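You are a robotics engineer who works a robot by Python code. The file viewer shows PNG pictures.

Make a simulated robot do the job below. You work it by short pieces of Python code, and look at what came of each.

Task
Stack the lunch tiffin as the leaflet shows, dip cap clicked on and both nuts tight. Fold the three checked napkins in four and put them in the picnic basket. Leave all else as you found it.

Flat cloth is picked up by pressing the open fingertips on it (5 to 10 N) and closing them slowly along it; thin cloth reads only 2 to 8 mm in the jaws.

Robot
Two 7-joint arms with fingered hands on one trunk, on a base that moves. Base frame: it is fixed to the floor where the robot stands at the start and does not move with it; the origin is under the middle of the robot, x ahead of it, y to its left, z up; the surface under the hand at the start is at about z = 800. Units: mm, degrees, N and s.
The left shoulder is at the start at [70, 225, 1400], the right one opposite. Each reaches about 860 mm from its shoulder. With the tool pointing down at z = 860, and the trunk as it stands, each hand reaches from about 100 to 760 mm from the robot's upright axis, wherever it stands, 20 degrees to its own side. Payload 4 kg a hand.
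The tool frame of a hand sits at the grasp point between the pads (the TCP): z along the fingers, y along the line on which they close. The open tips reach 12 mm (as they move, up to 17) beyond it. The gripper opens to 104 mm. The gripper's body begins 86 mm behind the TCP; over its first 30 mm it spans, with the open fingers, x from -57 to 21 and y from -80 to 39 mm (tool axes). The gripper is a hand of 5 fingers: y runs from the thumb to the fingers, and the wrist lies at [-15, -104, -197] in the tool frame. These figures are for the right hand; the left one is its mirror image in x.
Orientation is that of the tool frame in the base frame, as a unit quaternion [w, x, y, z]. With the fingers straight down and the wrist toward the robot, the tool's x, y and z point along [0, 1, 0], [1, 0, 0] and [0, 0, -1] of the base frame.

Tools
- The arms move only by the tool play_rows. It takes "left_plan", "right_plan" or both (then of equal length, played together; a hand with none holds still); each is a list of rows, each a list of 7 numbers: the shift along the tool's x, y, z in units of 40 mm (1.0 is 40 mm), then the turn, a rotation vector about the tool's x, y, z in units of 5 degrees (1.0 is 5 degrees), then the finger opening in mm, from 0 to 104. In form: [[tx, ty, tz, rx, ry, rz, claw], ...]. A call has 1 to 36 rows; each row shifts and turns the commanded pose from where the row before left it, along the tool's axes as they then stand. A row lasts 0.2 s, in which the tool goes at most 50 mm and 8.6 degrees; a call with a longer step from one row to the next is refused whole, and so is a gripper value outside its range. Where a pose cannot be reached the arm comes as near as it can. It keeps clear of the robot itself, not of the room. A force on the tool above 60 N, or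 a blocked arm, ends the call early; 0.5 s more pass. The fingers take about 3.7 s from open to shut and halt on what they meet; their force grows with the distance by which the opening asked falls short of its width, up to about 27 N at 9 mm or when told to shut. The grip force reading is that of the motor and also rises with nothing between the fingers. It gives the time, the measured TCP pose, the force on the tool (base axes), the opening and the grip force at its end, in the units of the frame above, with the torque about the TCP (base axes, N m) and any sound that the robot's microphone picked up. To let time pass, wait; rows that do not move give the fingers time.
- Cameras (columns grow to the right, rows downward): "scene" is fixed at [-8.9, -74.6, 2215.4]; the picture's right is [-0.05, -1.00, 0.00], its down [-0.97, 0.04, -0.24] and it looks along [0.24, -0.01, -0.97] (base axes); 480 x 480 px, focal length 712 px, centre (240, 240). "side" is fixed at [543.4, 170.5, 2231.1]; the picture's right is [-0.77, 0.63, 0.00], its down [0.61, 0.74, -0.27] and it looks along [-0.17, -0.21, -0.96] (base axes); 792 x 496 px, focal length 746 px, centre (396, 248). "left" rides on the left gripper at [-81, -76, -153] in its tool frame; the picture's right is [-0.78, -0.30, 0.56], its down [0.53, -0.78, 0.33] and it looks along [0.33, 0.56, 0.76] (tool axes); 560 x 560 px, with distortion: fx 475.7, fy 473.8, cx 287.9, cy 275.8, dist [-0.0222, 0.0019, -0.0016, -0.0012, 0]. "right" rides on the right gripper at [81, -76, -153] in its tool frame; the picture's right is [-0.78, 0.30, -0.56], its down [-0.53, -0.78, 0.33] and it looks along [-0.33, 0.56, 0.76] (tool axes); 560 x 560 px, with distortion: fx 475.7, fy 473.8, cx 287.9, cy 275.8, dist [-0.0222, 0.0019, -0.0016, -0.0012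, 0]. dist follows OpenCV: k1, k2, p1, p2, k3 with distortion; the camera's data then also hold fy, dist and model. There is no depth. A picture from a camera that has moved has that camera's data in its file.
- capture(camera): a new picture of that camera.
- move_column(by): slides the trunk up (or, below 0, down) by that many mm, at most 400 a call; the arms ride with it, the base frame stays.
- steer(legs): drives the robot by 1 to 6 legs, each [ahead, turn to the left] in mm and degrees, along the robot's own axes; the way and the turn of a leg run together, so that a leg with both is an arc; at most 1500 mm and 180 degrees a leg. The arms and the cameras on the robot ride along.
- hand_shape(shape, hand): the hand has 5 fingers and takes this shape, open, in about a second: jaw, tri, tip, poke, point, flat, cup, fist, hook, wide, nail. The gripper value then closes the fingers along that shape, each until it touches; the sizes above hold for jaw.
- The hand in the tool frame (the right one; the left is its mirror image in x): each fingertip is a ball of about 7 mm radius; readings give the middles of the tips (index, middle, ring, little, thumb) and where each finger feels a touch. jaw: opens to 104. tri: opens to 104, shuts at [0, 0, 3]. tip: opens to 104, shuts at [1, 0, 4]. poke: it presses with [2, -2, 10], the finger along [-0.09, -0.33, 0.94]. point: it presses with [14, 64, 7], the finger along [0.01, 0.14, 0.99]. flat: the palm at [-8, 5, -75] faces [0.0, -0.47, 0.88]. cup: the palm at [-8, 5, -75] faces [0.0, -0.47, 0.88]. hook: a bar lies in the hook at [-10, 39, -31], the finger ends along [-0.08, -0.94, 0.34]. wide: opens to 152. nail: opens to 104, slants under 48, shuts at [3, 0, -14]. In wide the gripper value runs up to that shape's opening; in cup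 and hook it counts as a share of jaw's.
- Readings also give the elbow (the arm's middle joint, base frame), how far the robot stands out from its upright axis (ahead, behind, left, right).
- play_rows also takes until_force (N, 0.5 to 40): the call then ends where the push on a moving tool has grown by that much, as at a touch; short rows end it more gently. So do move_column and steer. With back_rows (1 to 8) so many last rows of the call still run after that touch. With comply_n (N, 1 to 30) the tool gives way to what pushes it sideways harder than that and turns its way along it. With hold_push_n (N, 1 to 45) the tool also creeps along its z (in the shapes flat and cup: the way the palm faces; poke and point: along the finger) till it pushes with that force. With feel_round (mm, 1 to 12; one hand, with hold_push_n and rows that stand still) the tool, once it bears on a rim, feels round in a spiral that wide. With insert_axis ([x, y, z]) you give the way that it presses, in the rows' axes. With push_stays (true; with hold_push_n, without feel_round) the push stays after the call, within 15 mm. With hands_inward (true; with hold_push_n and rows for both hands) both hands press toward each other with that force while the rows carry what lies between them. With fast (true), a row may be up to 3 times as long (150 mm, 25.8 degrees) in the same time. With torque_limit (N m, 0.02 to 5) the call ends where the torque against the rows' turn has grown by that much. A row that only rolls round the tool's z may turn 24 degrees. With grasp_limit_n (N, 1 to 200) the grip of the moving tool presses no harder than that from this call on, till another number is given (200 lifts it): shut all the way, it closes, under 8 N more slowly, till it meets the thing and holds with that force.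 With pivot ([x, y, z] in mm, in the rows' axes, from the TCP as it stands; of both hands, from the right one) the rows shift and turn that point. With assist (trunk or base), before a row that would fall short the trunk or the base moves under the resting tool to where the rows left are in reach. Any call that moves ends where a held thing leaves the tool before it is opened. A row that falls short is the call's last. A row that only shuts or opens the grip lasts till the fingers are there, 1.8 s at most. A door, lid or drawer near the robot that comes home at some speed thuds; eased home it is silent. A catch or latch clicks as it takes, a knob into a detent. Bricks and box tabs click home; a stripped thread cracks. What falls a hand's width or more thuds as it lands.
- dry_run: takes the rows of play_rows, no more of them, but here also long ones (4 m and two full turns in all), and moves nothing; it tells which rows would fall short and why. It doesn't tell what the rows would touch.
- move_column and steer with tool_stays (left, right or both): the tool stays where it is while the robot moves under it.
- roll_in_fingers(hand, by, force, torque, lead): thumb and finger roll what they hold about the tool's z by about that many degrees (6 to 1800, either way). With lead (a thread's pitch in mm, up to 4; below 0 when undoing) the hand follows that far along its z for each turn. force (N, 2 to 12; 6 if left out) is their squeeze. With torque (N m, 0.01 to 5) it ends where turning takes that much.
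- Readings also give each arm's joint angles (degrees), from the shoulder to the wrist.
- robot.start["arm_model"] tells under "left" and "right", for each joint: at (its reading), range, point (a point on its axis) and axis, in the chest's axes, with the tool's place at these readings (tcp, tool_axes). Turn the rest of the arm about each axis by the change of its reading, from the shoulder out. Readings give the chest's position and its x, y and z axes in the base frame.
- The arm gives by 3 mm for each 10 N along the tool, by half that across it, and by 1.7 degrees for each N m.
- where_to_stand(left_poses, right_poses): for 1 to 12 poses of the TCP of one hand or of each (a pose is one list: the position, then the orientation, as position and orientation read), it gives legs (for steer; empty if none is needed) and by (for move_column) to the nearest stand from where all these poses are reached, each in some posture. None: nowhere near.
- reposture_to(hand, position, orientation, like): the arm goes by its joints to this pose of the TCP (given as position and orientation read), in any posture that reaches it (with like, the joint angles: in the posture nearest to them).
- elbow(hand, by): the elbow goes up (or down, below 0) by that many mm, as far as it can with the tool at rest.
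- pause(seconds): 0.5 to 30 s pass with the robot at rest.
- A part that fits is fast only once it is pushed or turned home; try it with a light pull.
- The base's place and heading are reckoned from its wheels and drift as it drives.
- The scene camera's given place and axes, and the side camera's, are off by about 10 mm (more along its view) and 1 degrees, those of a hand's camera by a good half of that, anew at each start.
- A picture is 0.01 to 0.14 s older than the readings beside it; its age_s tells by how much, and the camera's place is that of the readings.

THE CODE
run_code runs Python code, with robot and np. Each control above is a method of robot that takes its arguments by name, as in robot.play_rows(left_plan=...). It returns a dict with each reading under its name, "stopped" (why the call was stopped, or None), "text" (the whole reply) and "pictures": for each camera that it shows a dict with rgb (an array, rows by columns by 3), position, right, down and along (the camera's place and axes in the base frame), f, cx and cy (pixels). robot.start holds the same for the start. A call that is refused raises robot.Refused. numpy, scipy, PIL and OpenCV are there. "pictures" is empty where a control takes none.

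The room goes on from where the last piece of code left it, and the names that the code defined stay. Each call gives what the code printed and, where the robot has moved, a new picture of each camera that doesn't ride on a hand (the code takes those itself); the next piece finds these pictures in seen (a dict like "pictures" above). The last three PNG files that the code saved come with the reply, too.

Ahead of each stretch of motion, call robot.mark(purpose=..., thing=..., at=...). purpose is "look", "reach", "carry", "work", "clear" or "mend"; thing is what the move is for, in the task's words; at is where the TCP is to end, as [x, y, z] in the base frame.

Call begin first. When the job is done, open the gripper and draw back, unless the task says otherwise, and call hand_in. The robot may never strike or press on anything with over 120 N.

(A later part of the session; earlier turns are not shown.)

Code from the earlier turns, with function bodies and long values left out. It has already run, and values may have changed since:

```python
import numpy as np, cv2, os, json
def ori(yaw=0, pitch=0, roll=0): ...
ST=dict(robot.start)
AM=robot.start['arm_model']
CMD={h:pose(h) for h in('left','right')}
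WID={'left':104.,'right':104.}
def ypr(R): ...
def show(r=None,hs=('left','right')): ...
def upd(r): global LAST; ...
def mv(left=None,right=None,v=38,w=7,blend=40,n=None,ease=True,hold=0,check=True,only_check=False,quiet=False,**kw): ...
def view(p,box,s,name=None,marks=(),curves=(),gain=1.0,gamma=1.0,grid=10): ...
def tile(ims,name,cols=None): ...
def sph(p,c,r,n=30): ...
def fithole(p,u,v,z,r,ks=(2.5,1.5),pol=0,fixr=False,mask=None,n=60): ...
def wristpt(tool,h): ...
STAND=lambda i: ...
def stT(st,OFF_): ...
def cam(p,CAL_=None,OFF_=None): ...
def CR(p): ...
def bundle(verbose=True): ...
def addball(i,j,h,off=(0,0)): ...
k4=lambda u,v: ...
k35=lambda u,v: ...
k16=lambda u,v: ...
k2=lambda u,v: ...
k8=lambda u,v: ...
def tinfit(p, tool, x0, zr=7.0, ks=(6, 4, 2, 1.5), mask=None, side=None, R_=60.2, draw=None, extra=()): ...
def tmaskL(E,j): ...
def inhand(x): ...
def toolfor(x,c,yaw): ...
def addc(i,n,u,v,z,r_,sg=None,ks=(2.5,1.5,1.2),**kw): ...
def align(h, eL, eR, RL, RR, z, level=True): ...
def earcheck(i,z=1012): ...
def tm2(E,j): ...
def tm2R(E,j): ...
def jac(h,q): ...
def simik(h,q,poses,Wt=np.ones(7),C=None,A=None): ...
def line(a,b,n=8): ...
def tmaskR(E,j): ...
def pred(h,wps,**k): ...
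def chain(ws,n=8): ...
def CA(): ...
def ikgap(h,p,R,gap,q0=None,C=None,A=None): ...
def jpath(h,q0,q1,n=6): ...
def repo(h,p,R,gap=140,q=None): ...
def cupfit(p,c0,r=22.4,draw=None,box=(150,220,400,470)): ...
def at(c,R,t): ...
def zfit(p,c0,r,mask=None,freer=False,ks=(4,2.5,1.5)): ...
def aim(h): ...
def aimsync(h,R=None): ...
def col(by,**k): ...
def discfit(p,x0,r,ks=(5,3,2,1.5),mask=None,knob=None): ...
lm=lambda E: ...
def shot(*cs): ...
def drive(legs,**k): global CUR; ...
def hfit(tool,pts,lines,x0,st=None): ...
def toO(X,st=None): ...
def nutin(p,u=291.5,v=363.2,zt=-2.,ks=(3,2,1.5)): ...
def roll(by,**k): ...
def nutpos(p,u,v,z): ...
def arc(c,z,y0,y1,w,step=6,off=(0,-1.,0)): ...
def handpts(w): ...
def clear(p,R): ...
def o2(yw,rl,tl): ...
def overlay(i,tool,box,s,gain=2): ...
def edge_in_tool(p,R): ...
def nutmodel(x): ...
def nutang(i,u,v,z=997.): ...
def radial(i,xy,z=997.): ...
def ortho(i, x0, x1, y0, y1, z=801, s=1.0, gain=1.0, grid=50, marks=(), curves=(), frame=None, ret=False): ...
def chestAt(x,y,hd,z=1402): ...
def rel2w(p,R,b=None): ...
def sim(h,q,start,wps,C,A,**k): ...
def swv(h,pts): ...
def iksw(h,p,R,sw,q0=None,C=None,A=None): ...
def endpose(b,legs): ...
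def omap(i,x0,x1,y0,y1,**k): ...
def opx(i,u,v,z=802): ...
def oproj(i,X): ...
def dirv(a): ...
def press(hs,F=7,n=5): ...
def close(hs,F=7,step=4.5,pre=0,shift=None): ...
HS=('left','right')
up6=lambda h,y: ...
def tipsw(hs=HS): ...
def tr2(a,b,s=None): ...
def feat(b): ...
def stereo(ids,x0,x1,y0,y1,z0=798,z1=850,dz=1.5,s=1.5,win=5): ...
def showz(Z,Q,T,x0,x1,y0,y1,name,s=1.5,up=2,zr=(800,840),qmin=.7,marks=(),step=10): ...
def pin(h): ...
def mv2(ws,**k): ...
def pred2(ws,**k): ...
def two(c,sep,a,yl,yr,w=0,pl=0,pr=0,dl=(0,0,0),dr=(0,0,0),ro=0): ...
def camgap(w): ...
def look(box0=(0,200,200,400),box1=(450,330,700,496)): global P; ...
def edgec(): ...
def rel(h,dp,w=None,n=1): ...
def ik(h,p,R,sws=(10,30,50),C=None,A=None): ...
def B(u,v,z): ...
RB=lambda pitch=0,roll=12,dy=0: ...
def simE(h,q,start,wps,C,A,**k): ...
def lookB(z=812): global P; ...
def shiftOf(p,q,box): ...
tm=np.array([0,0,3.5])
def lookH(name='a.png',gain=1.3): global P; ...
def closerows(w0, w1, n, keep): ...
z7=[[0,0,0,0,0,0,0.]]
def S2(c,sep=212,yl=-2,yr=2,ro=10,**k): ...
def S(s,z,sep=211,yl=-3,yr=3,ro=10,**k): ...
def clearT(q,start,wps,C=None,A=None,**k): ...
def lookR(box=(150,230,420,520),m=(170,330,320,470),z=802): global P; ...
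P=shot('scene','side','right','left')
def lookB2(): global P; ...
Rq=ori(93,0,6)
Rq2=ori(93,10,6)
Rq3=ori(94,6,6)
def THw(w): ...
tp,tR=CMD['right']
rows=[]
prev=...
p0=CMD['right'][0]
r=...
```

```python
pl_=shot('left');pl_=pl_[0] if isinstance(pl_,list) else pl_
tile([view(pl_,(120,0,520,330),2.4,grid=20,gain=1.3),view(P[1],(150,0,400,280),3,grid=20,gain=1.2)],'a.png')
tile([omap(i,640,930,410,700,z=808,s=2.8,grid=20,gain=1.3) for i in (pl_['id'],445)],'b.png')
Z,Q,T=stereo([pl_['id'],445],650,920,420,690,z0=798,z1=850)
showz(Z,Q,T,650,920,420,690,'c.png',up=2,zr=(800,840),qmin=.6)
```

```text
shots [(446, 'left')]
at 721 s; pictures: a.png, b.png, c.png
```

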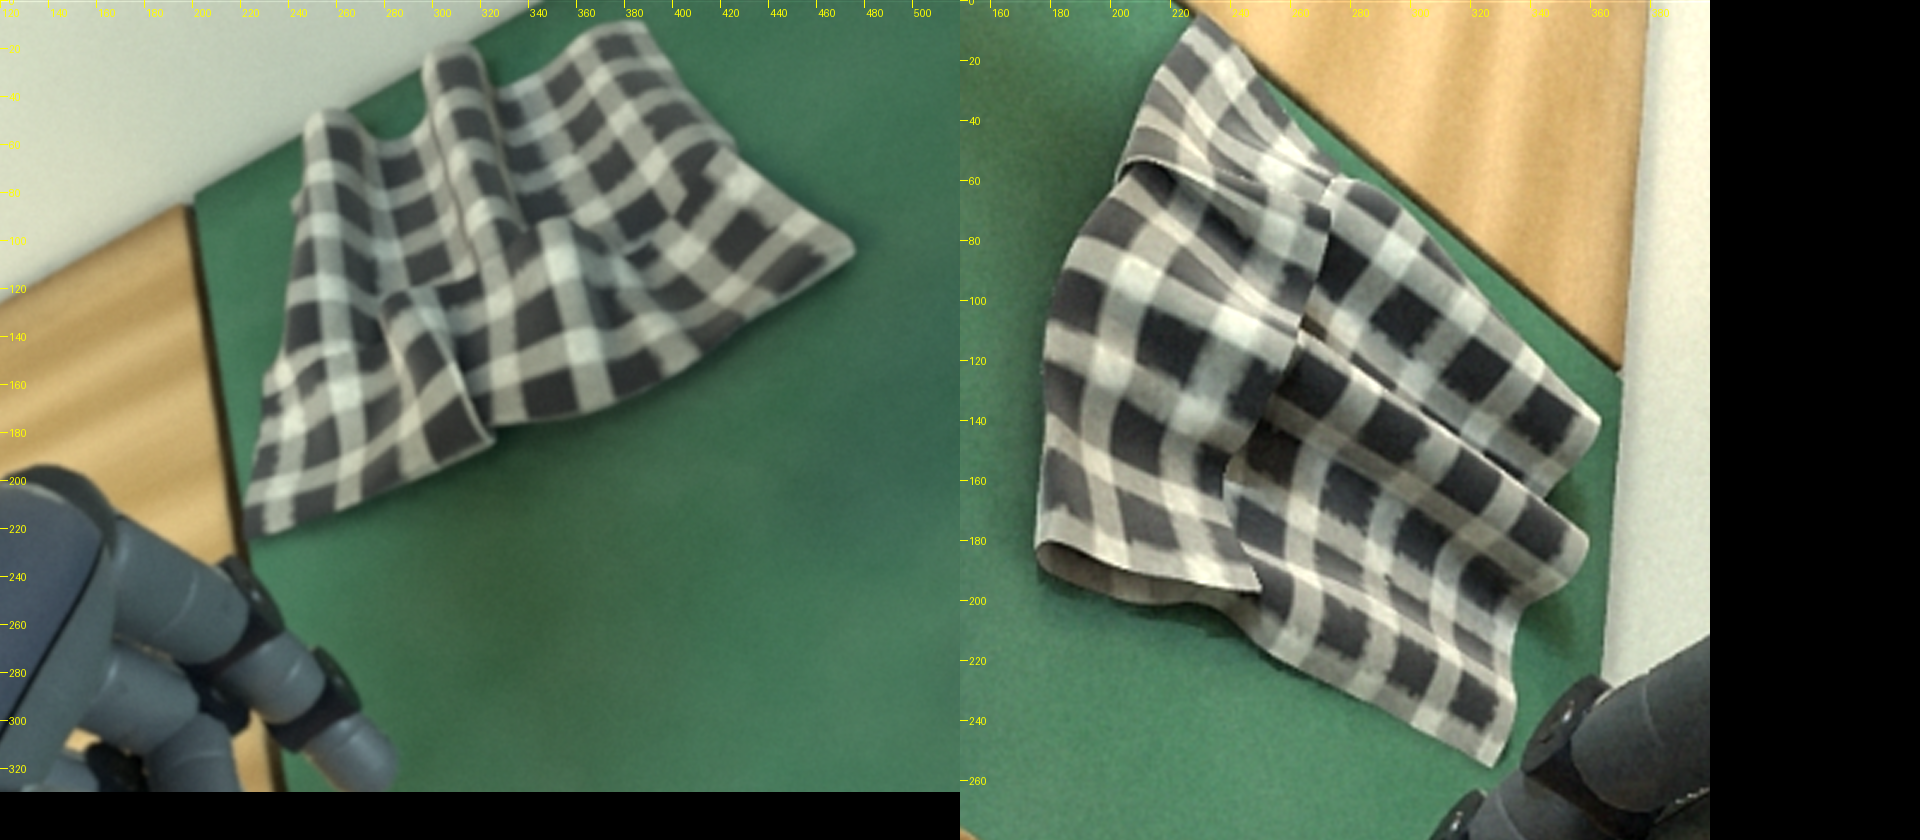

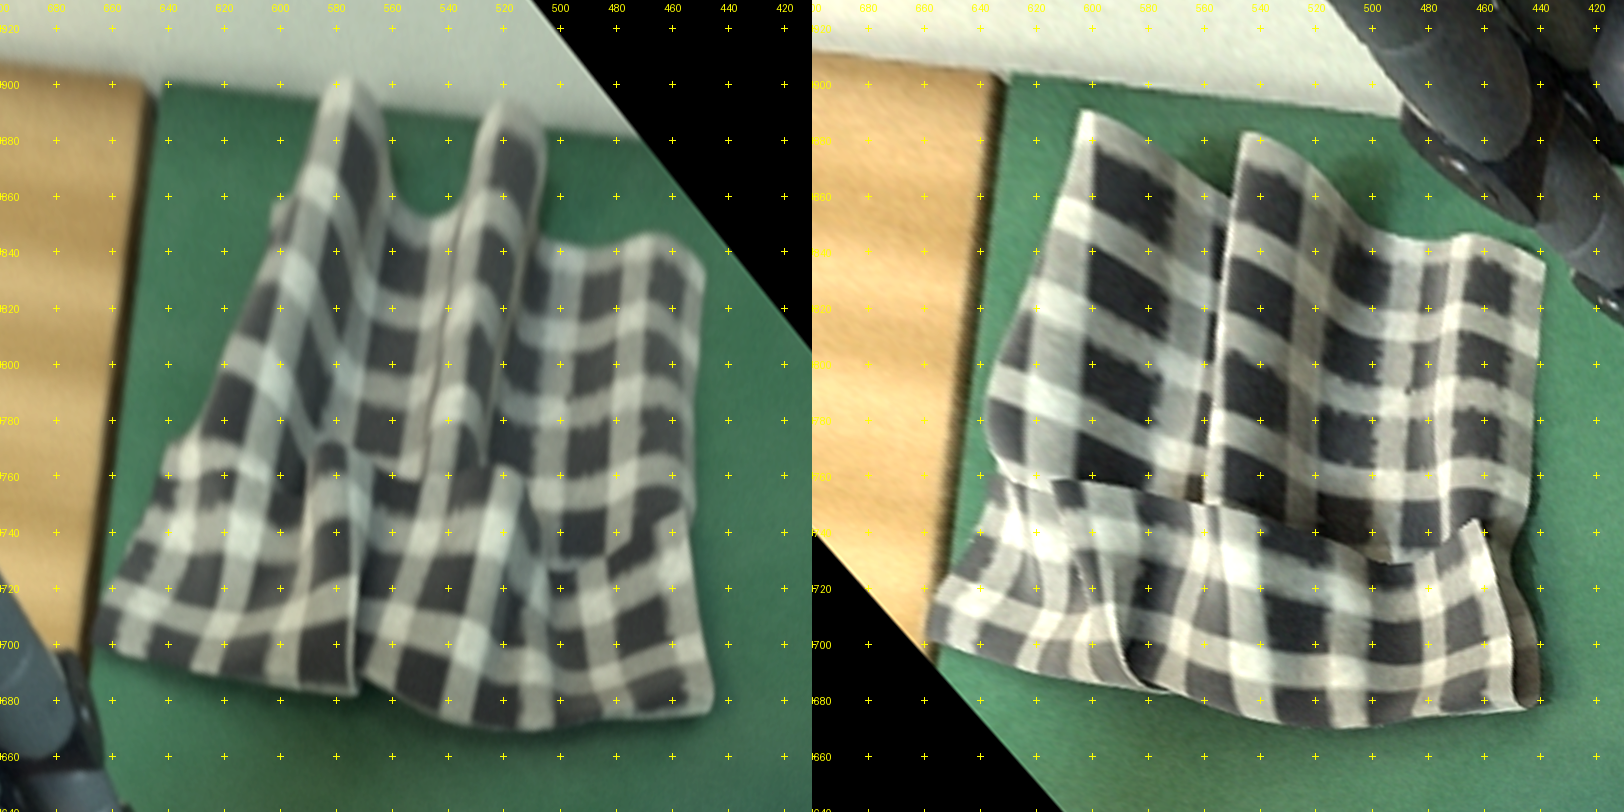

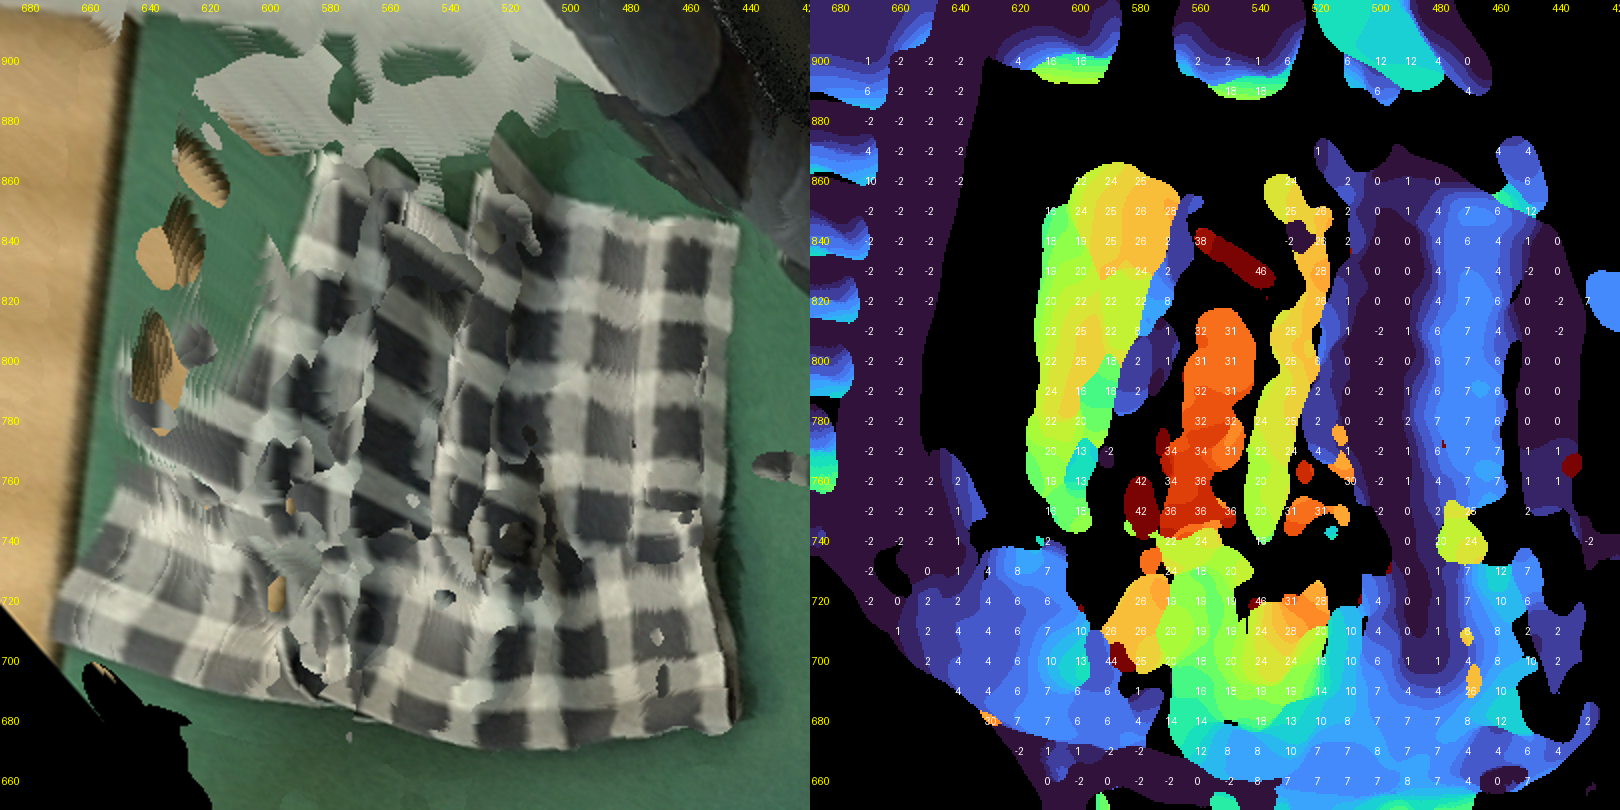

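```python
print({h:AM[h]['range'] for h in HS})
RLk=ori(-11,1,10);RRk=ori(3,1,-10)
cL=np.array([696,646,809.])+dirv(-11)*13.5
cR=np.array([675,464,809.])+dirv(3)*13.5
pL=at(cL,RLk,tm);pR=at(cR,RRk,tm);print(pL,pR,camgap(((pL,RLk),(pR,RRk))))
Lw=[(pL+[-25,0,70],RLk,34),(pL+[0,0,24],RLk,34)]
Rw=[(np.array([660,390,945.]),ori(35,0,-2),36),(pR+[-8,0,70],RRk,34),(pR+[0,0,28],RRk,34)]
mv(left=Lw,right=Rw,only_check=True,v=26,w=6)
for z in (1290,1368):
    C,A=chestAt(40,439.6,0.2,z)
    simE('right',ST['right_joint angles'],CMD['right'],Rw,C,A,v=26,w=6)
    simE('left',ST['left_joint angles'],CMD['left'],Lw,C,A,v=26,w=6)
```

```text
{'left': [[-66.0, 170.0], [-23.0, 147.0], [-147.0, 147.0], [2.0, 144.0], [-164.0, 164.0], [-115.0, 115.0], [-172.0, 172.0]], 'right': [[-66.0, 170.0], [-23.0, 147.0], [-147.0, 147.0], [2.0, 144.0], [-164.0, 164.0], [-115.0, 115.0], [-172.0, 172.0]]}
[709.3 644.  812.4] [688.5 464.1 812.4] 94
15 rows every row is in reach
left fingertips at the last pose, as now bent (base frame): [[736.0, 638.0, 833.0], [708.0, 662.0, 881.0], [708.0, 679.0, 886.0], [710.0, 691.0, 891.0], [683.0, 649.0, 833.0]]
right fingertips at the last pose, as now bent (base frame): [[714.0, 466.0, 836.0], [684.0, 447.0, 885.0], [682.0, 430.0, 890.0], [681.0, 417.0, 895.0], [662.0, 463.0, 837.0]]
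right margin [70. 28.  9. 58. 49. 79. 76.] elbows [[389.0, 39.0, 1261.0], [407.0, 69.0, 1295.0], [428.0, 133.0, 1333.0], [435.0, 152.0, 1284.0], [435.0, 194.0, 1228.0]] [ 431.  206. 1208.]
left margin [ 94.  53.  90.  22. 109.  48. 109.] elbows [[222.0, 915.0, 1106.0], [254.0, 897.0, 1104.0], [294.0, 867.0, 1105.0], [326.0, 825.0, 1099.0]] [ 329.  818. 1097.]
right margin [ 72.  -5. -53.  39. -10.  83. 118.] elbows [[391.0, 59.0, 1289.0], [413.0, 90.0, 1324.0], [439.0, 238.0, 1397.0], [424.0, 319.0, 1371.0], [397.0, 367.0, 1305.0]] [ 392.  358. 1269.]
left margin [ 89.  46.  83.  32.  97.  58. 109.] elbows [[208.0, 901.0, 1159.0], [248.0, 881.0, 1160.0], [296.0, 849.0, 1167.0], [337.0, 790.0, 1164.0]] [ 342.  779. 1163.]
at 721 s; pictures: scene, side
```

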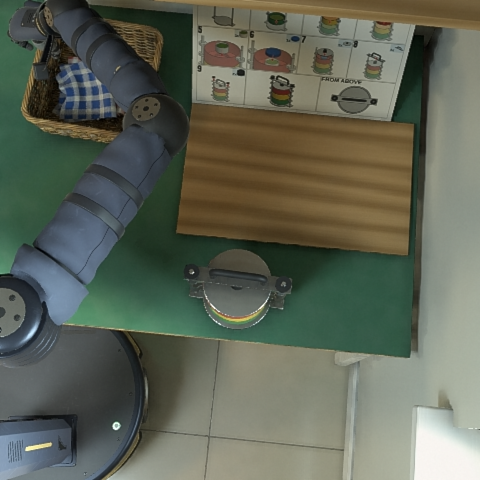

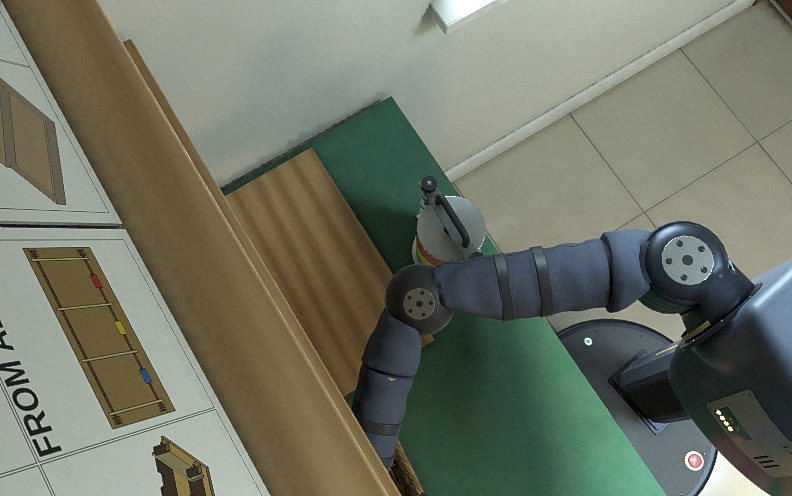

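```python
robot.mark(purpose='reach',thing='black checked napkin',at=(pR+[0,0,28]).tolist())
r=mv(left=Lw,right=Rw,v=24,w=5.5,blend=30,hold=2)
tipsw()
P=shot('left','right')
tile([view(P[0],(0,0,560,560),1.5,grid=50,gain=1.3),view(P[1],(0,0,560,560),1.5,grid=50,gain=1.3)],'a.png')
tile([omap(P[0],660,800,560,700,z=805,s=5.5,grid=10,gain=1.3),omap(P[1],640,780,420,560,z=807,s=5.5,grid=10,gain=1.3)],'b.png')
```

```text
stopped: None | t 725.0 | {'left_mean force': [0.95, -1.69, 0.43], 'right_mean force': [-0.27, -0.27, -1.38], "left joints allow a turn about the tool's z of": [50.0, -100.0], "right joints allow a turn about the tool's z of": [60.0, -30.0], 'stops so far': 1}
left [709.9 644.5 836.2] ypr [-11.    1.3  10. ] dcmd [ 0.6  0.5 -0.2] F [0.6, -1.8, 0.5] T [0.39, 0.04, -0.07] w 32.9 g 0.0 elbow [327.0, 817.0, 1093.0] gap 1262 sw 63 q [45.9, 30.2, -55.4, 61.8, 53.6, -40.5, 15.5]
right [688.4 464.1 839.5] ypr [ 3.2  0.8 -9.8] dcmd [-0.1  0.  -0.9] F [-0.8, -0.4, -1.1] T [0.21, -0.09, -0.1] w 32.7 g 0.0 elbow [423.0, 192.0, 1182.0] gap 655 sw 102 q [72.4, 7.4, -111.7, 60.4, 42.6, -38.4, 87.1]
base [39.0, 440.6, 0.2] chest [40.1, 439.7, 1288.5]
left tips [[733.4, 638.8, 833.1], [685.4, 648.8, 832.3]] tool [[-0.5, 24.1, 3.8], [0.2, -24.9, 3.4]] T tool [0.12, 0.37, 0.06]
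right tips [[712.5, 466.0, 835.8], [662.5, 464.2, 834.8]] tool [[-0.1, 24.1, 4.1], [0.7, -25.9, 4.5]] T tool [-0.12, 0.2, 0.08]
shots [(447, 'left'), (448, 'right')]
at 725 s; pictures: scene, side, a.png, b.png
```

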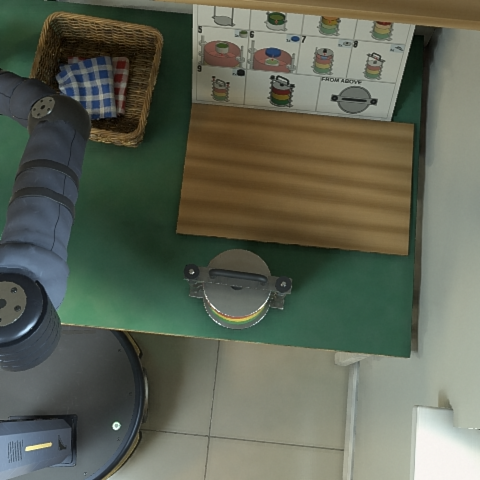

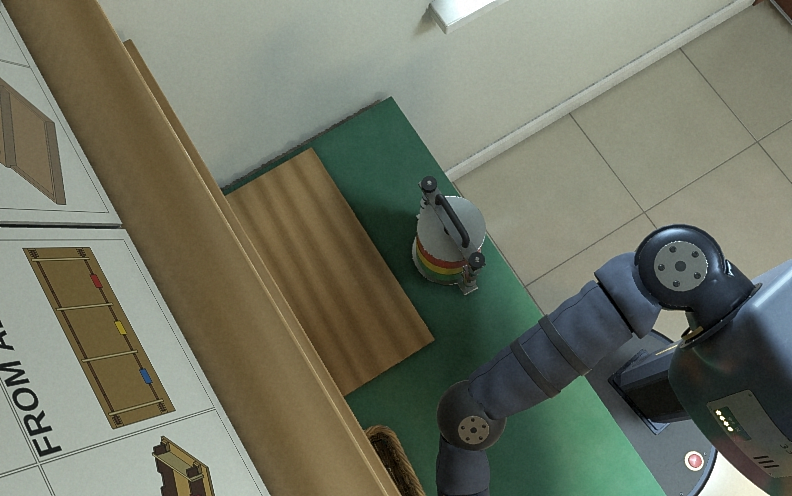

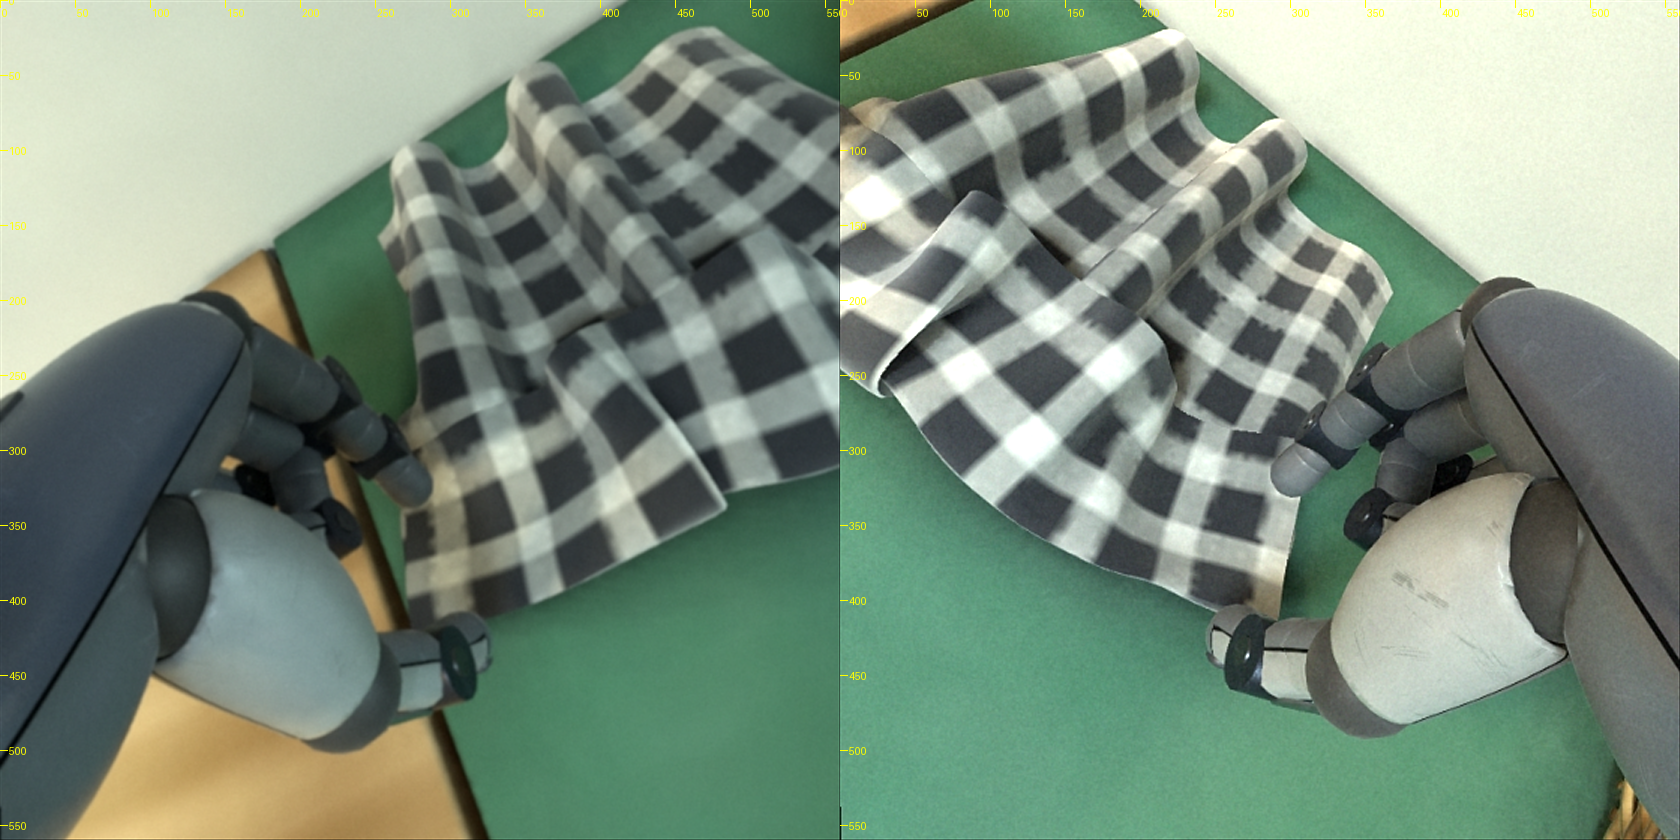

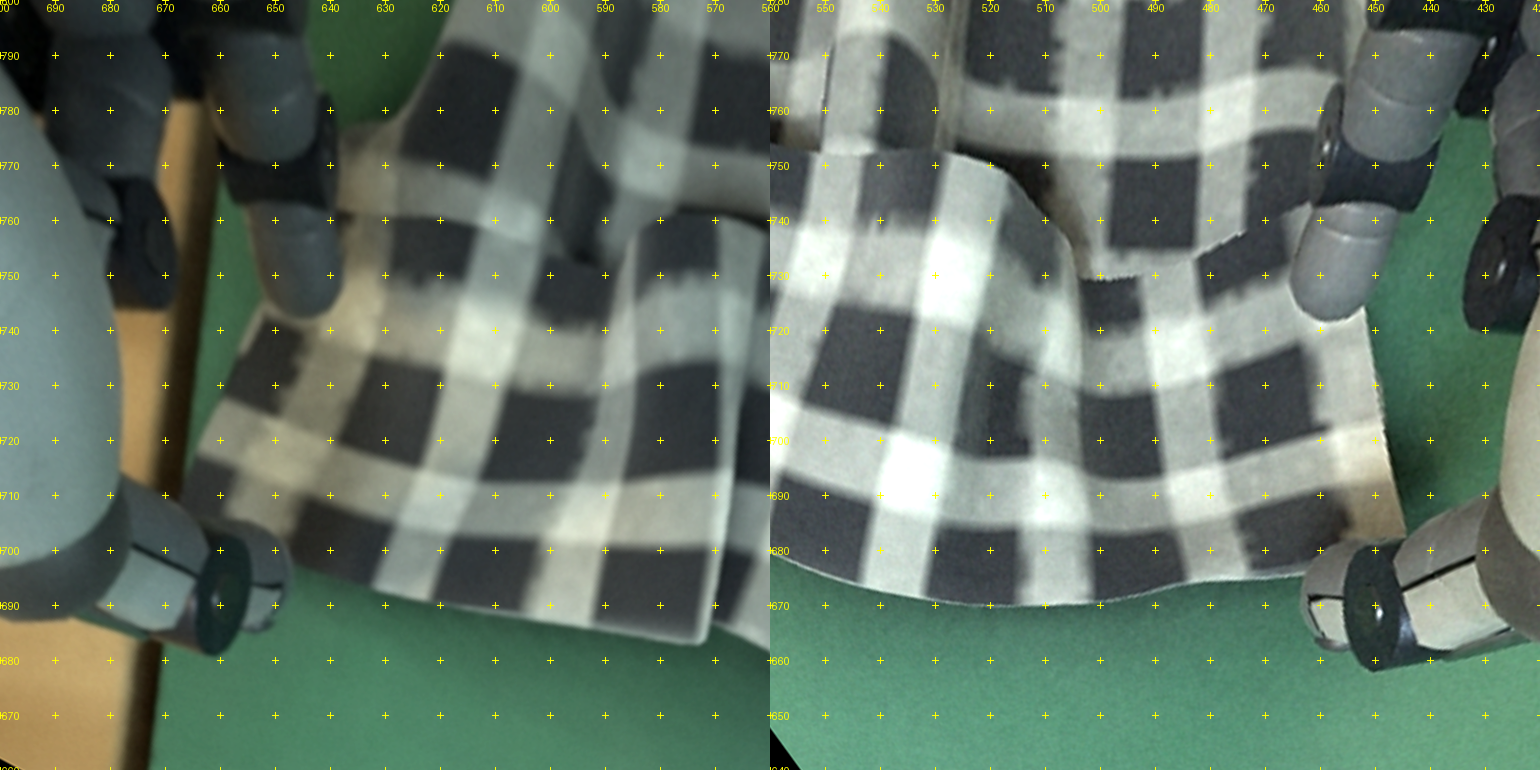

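```python
RLk=ori(-17,1,10);RRk=ori(7,1,-10)
cL=np.array([711,642.5,812.]);cR=np.array([688.5,466.5,812.5])
pL=at(cL,RLk,tm);pR=at(cR,RRk,tm)
robot.mark(purpose='reach',thing='black checked napkin',at=pR.tolist())
r=mv(left=[(pL,RLk,34)],right=[(pR,RRk,34)],v=8,w=3)
r=press(HS,F=6,n=5);tipsw();lookH()
```

```text
stopped: None | t 726.5 | {"left joints allow a turn about the tool's z of": [30.0, -90.0], "right joints allow a turn about the tool's z of": [60.0, -20.0], 'stops so far': 1}
left [711.9 643.3 815.2] ypr [-17.1   1.   10. ] dcmd [ 0.8  0.2 -0.2] F [0.6, 1.9, 1.6] T [-0.08, 0.25, -0.46] w 32.9 g 0.1 elbow [335.0, 803.0, 1091.0] gap 1249 sw 63 q [46.7, 27.4, -55.4, 53.6, 64.4, -38.1, -1.3]
right [688.6 466.  815. ] ypr [  7.1   0.7 -10.1] dcmd [ 0.1  0.1 -0.9] F [-0.3, 1.0, -0.3] T [-0.07, -0.01, -0.03] w 32.7 g 0.0 elbow [419.0, 202.0, 1170.0] gap 665 sw 104 q [70.4, 5.5, -113.9, 54.8, 45.0, -31.8, 82.4]
base [39.0, 440.6, 0.2] chest [40.3, 439.6, 1288.7]
stopped: None | t 727.7 | {'left_mean force': [0.18, 1.85, 3.05], 'left_touch': [None, None, None, None, [5.5, -26.5, 10.7]], 'right_mean force': [-0.71, 0.76, 3.54], 'right_touch': [None, None, None, None, [-6.5, -26.9, 11.0]], "left joints allow a turn about the tool's z of": [30.0, -90.0], "right joints allow a turn about the tool's z of": [50.0, -20.0], 'stops so far': 1}
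left [711.2 642.7 812.4] ypr [-17.1   1.2  10. ] dcmd [ 0.1 -0.4 -3. ] F [-0.7, 1.8, 4.1] T [0.0, 0.29, -0.37] w 33.2 g 0.1 elbow [336.0, 800.0, 1090.0] gap 1246 sw 62 q [46.6, 26.9, -55.4, 52.7, 64.6, -37.7, -1.9]
right [688.2 466.8 812.4] ypr [  7.1   0.9 -10.1] dcmd [-0.3  0.9 -3.5] F [-0.4, 0.4, 4.7] T [-0.16, -0.04, -0.02] w 34.4 g 0.0 elbow [418.0, 205.0, 1167.0] gap 668 sw 104 q [69.8, 5.1, -113.8, 53.8, 45.0, -31.4, 82.1]
base [39.0, 440.6, 0.2] chest [38.8, 439.4, 1288.8]
left tips [[734.0, 634.6, 809.2], [687.3, 649.5, 808.5]] tool [[-0.5, 24.1, 3.8], [0.2, -24.9, 3.4]] T tool [0.34, -0.09, 0.31]
right tips [[712.1, 470.3, 808.7], [664.0, 463.9, 808.9]] tool [[-0.1, 24.1, 4.1], [-0.5, -24.4, 3.1]] T tool [-0.02, -0.16, 0.01]
shots [(449, 'left'), (450, 'right')]
at 728 s; pictures: scene, side, a.png
```

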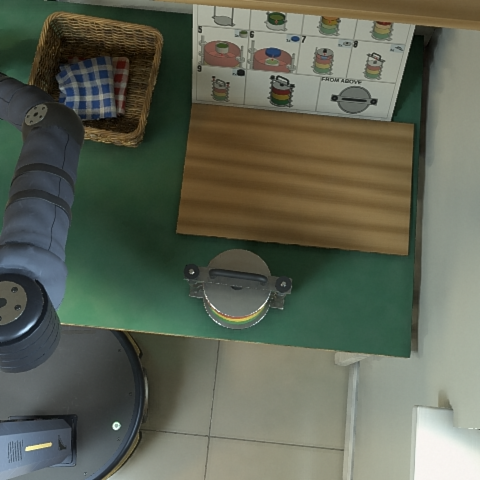

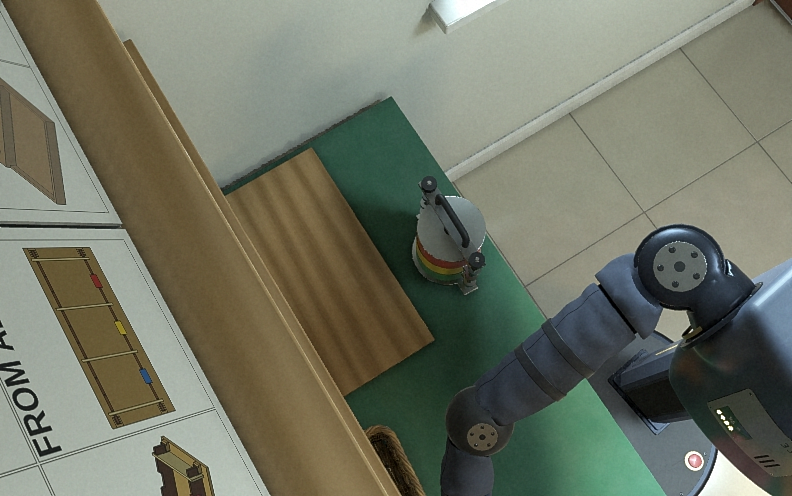

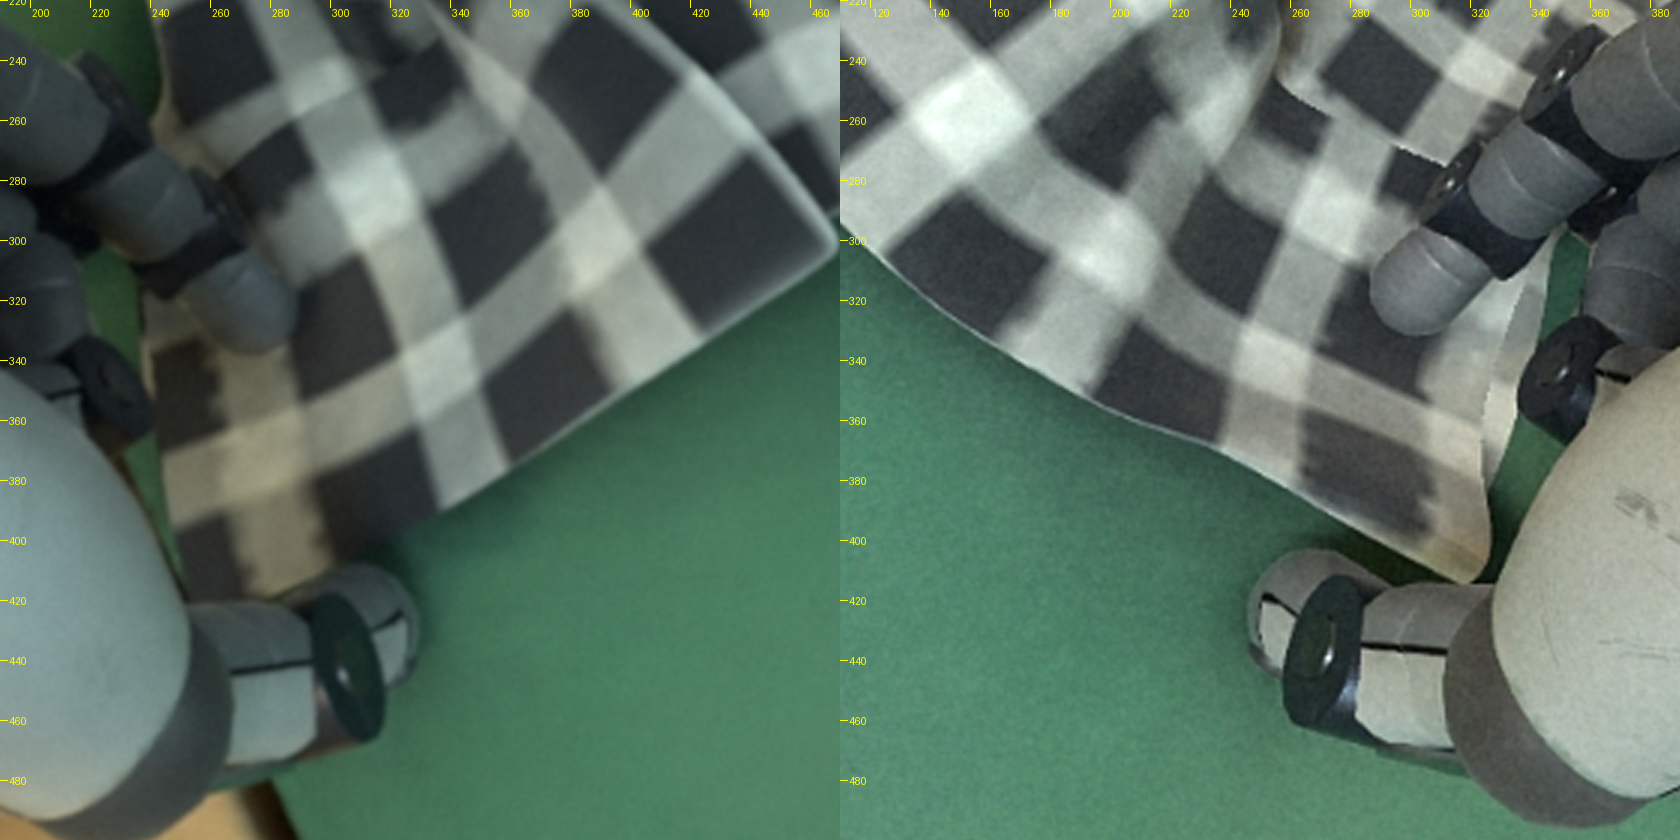

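```python
robot.mark(purpose='reach',thing='black checked napkin',at=[681,466,812])
r=upd(robot.play_rows(left_plan=closerows(34,10,7,-0.6),right_plan=closerows(34,10,7,-0.6),hold_push_n=6));WID['left']=WID['right']=10;show(r);tipsw();lookH()
```

```text
stopped: None | t 729.6 | {'left_touch': [None, None, None, None, [5.6, -10.0, 9.5]], 'right_touch': [None, None, None, None, [-7.6, -8.3, 8.7]], "left joints allow a turn about the tool's z of": [30.0, -100.0], "right joints allow a turn about the tool's z of": [60.0, -30.0], 'stops so far': 1}
left [705.  643.7 810.6] ypr [-17.2   1.4  10. ] dcmd [-6.1  0.6 -4.8] F [0.3, 1.1, 6.8] T [-0.03, 0.24, -0.3] w 10.4 g 6.7 elbow [330.0, 805.0, 1087.0] gap 1250 sw 63 q [45.5, 27.9, -55.3, 54.7, 63.8, -37.2, -0.7]
right [681.2 469.2 810. ] ypr [  7.2   1.1 -10.3] dcmd [-7.3  3.3 -5.9] F [1.2, 3.0, 7.0] T [0.16, -0.04, -0.13] w 12.3 g 12.2 elbow [417.0, 201.0, 1165.0] gap 664 sw 103 q [69.3, 5.7, -113.3, 55.6, 42.2, -32.1, 84.3]
base [39.0, 440.6, 0.2] chest [38.4, 439.9, 1288.8]
left tips [[709.9, 639.7, 808.5], [696.1, 645.8, 809.6]] tool [[-2.0, 5.8, 2.6], [-0.4, -9.2, 0.9]] T tool [0.27, -0.11, 0.25]
right tips [[689.2, 471.9, 807.9], [674.1, 468.3, 808.3]] tool [[1.3, 8.2, 2.5], [-0.3, -7.2, 1.5]] T tool [-0.08, 0.15, 0.12]
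shots [(451, 'left'), (452, 'right')]
at 730 s; pictures: scene, side, a.png
```

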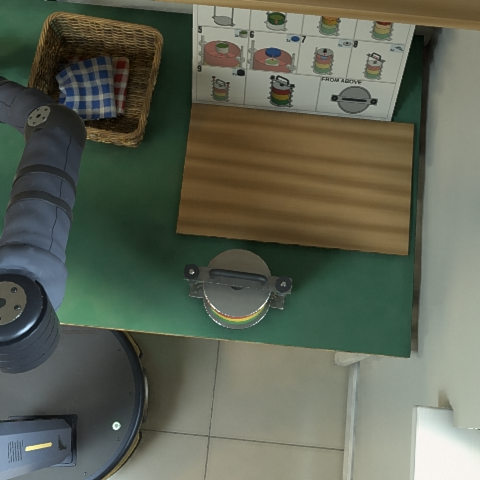

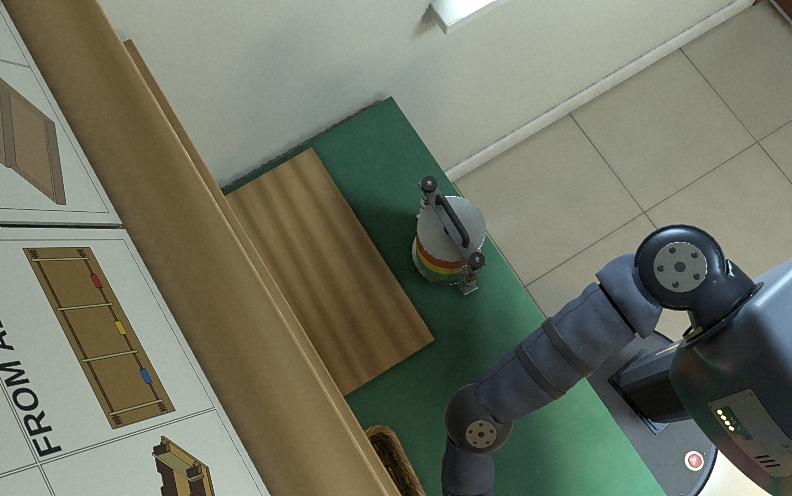

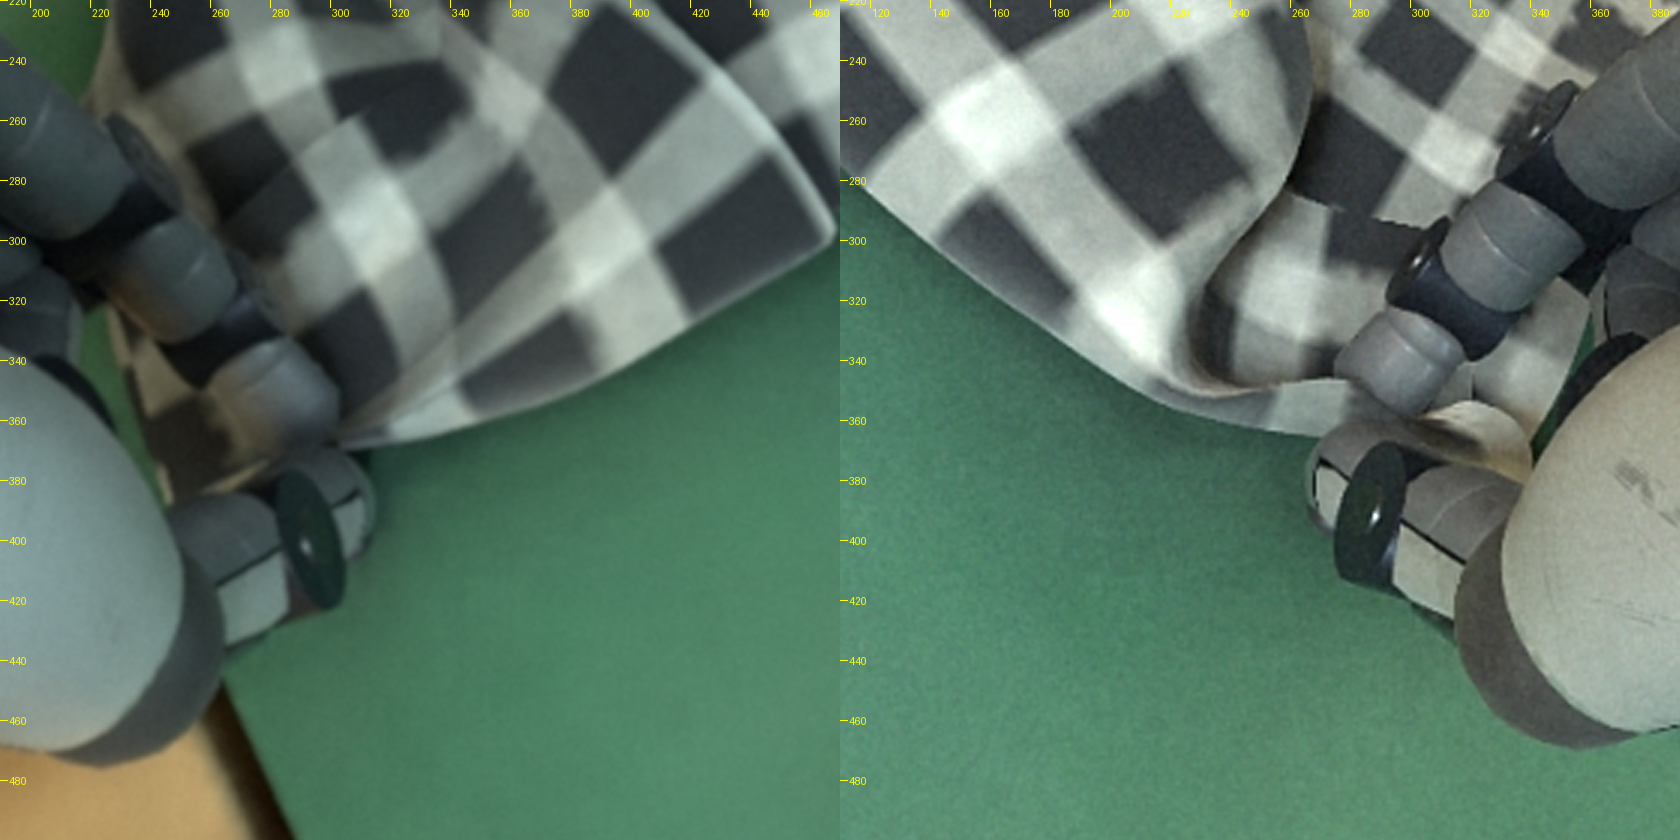

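```python
r=upd(robot.play_rows(left_plan=z7*3,right_plan=z7*3,grasp_limit_n=7));WID['left']=WID['right']=0
r=upd(robot.play_rows(left_plan=z7*2,right_plan=z7*2,grasp_limit_n=14));show(r);tipsw()
for h in HS: aimsync(h)
PIN={h:pin(h) for h in HS}
l1,r1=two([672,553,842],188,-6,-6,6,ro=10)
robot.mark(purpose='carry',thing='black checked napkin',at=r1[0].tolist())
r=mv(left=[(CMD['left'][0]+[0,0,14],CMD['left'][1],0),l1],right=[(CMD['right'][0]+[0,0,14],CMD['right'][1],0),r1],v=7,blend=6)
tipsw()
def lookHH(gain=1.3):
    global P
    P=shot('left','right')
    tile([view(P[0],(0,0,560,560),1.5,grid=50,gain=gain),view(P[1],(0,0,560,560),1.5,grid=50,gain=gain)],'a.png')
lookHH()
```

```text
stopped: None | t 731.6 | {'left_mean force': [0.48, 1.29, 7.31], 'left_touch': [None, None, None, None, [5.0, -10.2, 11.3]], 'right_mean force': [1.42, 3.5, 7.15], 'right_touch': [None, None, None, None, [-6.4, -8.4, 10.3]], "left joints allow a turn about the tool's z of": [30.0, -100.0], "right joints allow a turn about the tool's z of": [60.0, -30.0], 'stops so far': 1}
left [705.2 643.7 811.5] ypr [-17.2   1.4  10. ] dcmd [-5.9  0.6 -3.9] F [0.9, 1.4, 7.2] T [-0.03, 0.26, -0.32] w 4.8 g 14.1 elbow [330.0, 806.0, 1087.0] gap 1251 sw 63 q [45.6, 27.9, -55.3, 54.8, 63.8, -37.3, -0.7]
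right [681.1 469.1 811. ] ypr [  7.2   1.1 -10.3] dcmd [-7.4  3.2 -4.9] F [1.5, 3.3, 7.0] T [-0.02, -0.09, -0.13] w 7.4 g 14.2 elbow [417.0, 201.0, 1165.0] gap 664 sw 103 q [69.4, 5.7, -113.3, 55.7, 42.3, -32.2, 84.2]
base [39.0, 440.6, 0.2] chest [38.1, 439.7, 1288.7]
left tips [[709.2, 639.6, 808.9], [696.1, 645.4, 809.1]] tool [[-2.2, 4.9, 3.2], [-0.6, -9.3, 2.3]] T tool [0.29, -0.11, 0.27]
right tips [[688.2, 471.4, 808.5], [673.1, 468.1, 808.9]] tool [[0.9, 7.3, 2.8], [-0.4, -8.1, 1.9]] T tool [-0.11, -0.03, 0.11]
stopped: None | t 733.7 | {"left joints allow a turn about the tool's z of": [60.0, -110.0], "right joints allow a turn about the tool's z of": [70.0, -90.0], 'stops so far': 1}
left [684.4 647.6 844.3] ypr [-12.1  -0.2  10. ] dcmd [ 0.  -0.2 -0.2] F [2.5, 0.6, 2.2] T [0.0, 0.48, -0.3] w 3.0 g 7.3 elbow [312.0, 837.0, 1093.0] gap 1280 sw 64 q [43.7, 34.1, -54.7, 69.6, 53.1, -43.8, 17.6]
right [663.3 458.8 845. ] ypr [-0.2 -0.  -9.7] dcmd [ 0.7 -0.1  0.7] F [-1.1, 0.2, -1.7] T [0.09, -0.29, -0.06] w 5.3 g 5.9 elbow [421.0, 174.0, 1183.0] gap 637 sw 100 q [72.4, 10.6, -110.2, 69.1, 37.9, -45.3, 93.8]
base [39.0, 440.6, 0.2] chest [40.1, 439.6, 1288.7]
left tips [[689.5, 643.5, 840.8], [676.3, 647.8, 841.7]] tool [[-2.3, 5.9, 3.9], [-1.0, -8.0, 2.9]] T tool [0.51, -0.1, 0.21]
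right tips [[670.6, 460.1, 842.4], [655.1, 457.6, 843.3]] tool [[0.9, 7.3, 2.8], [-1.5, -8.2, 1.5]] T tool [-0.3, 0.09, 0.01]
shots [(453, 'left'), (454, 'right')]
at 734 s; pictures: scene, side, a.png
```

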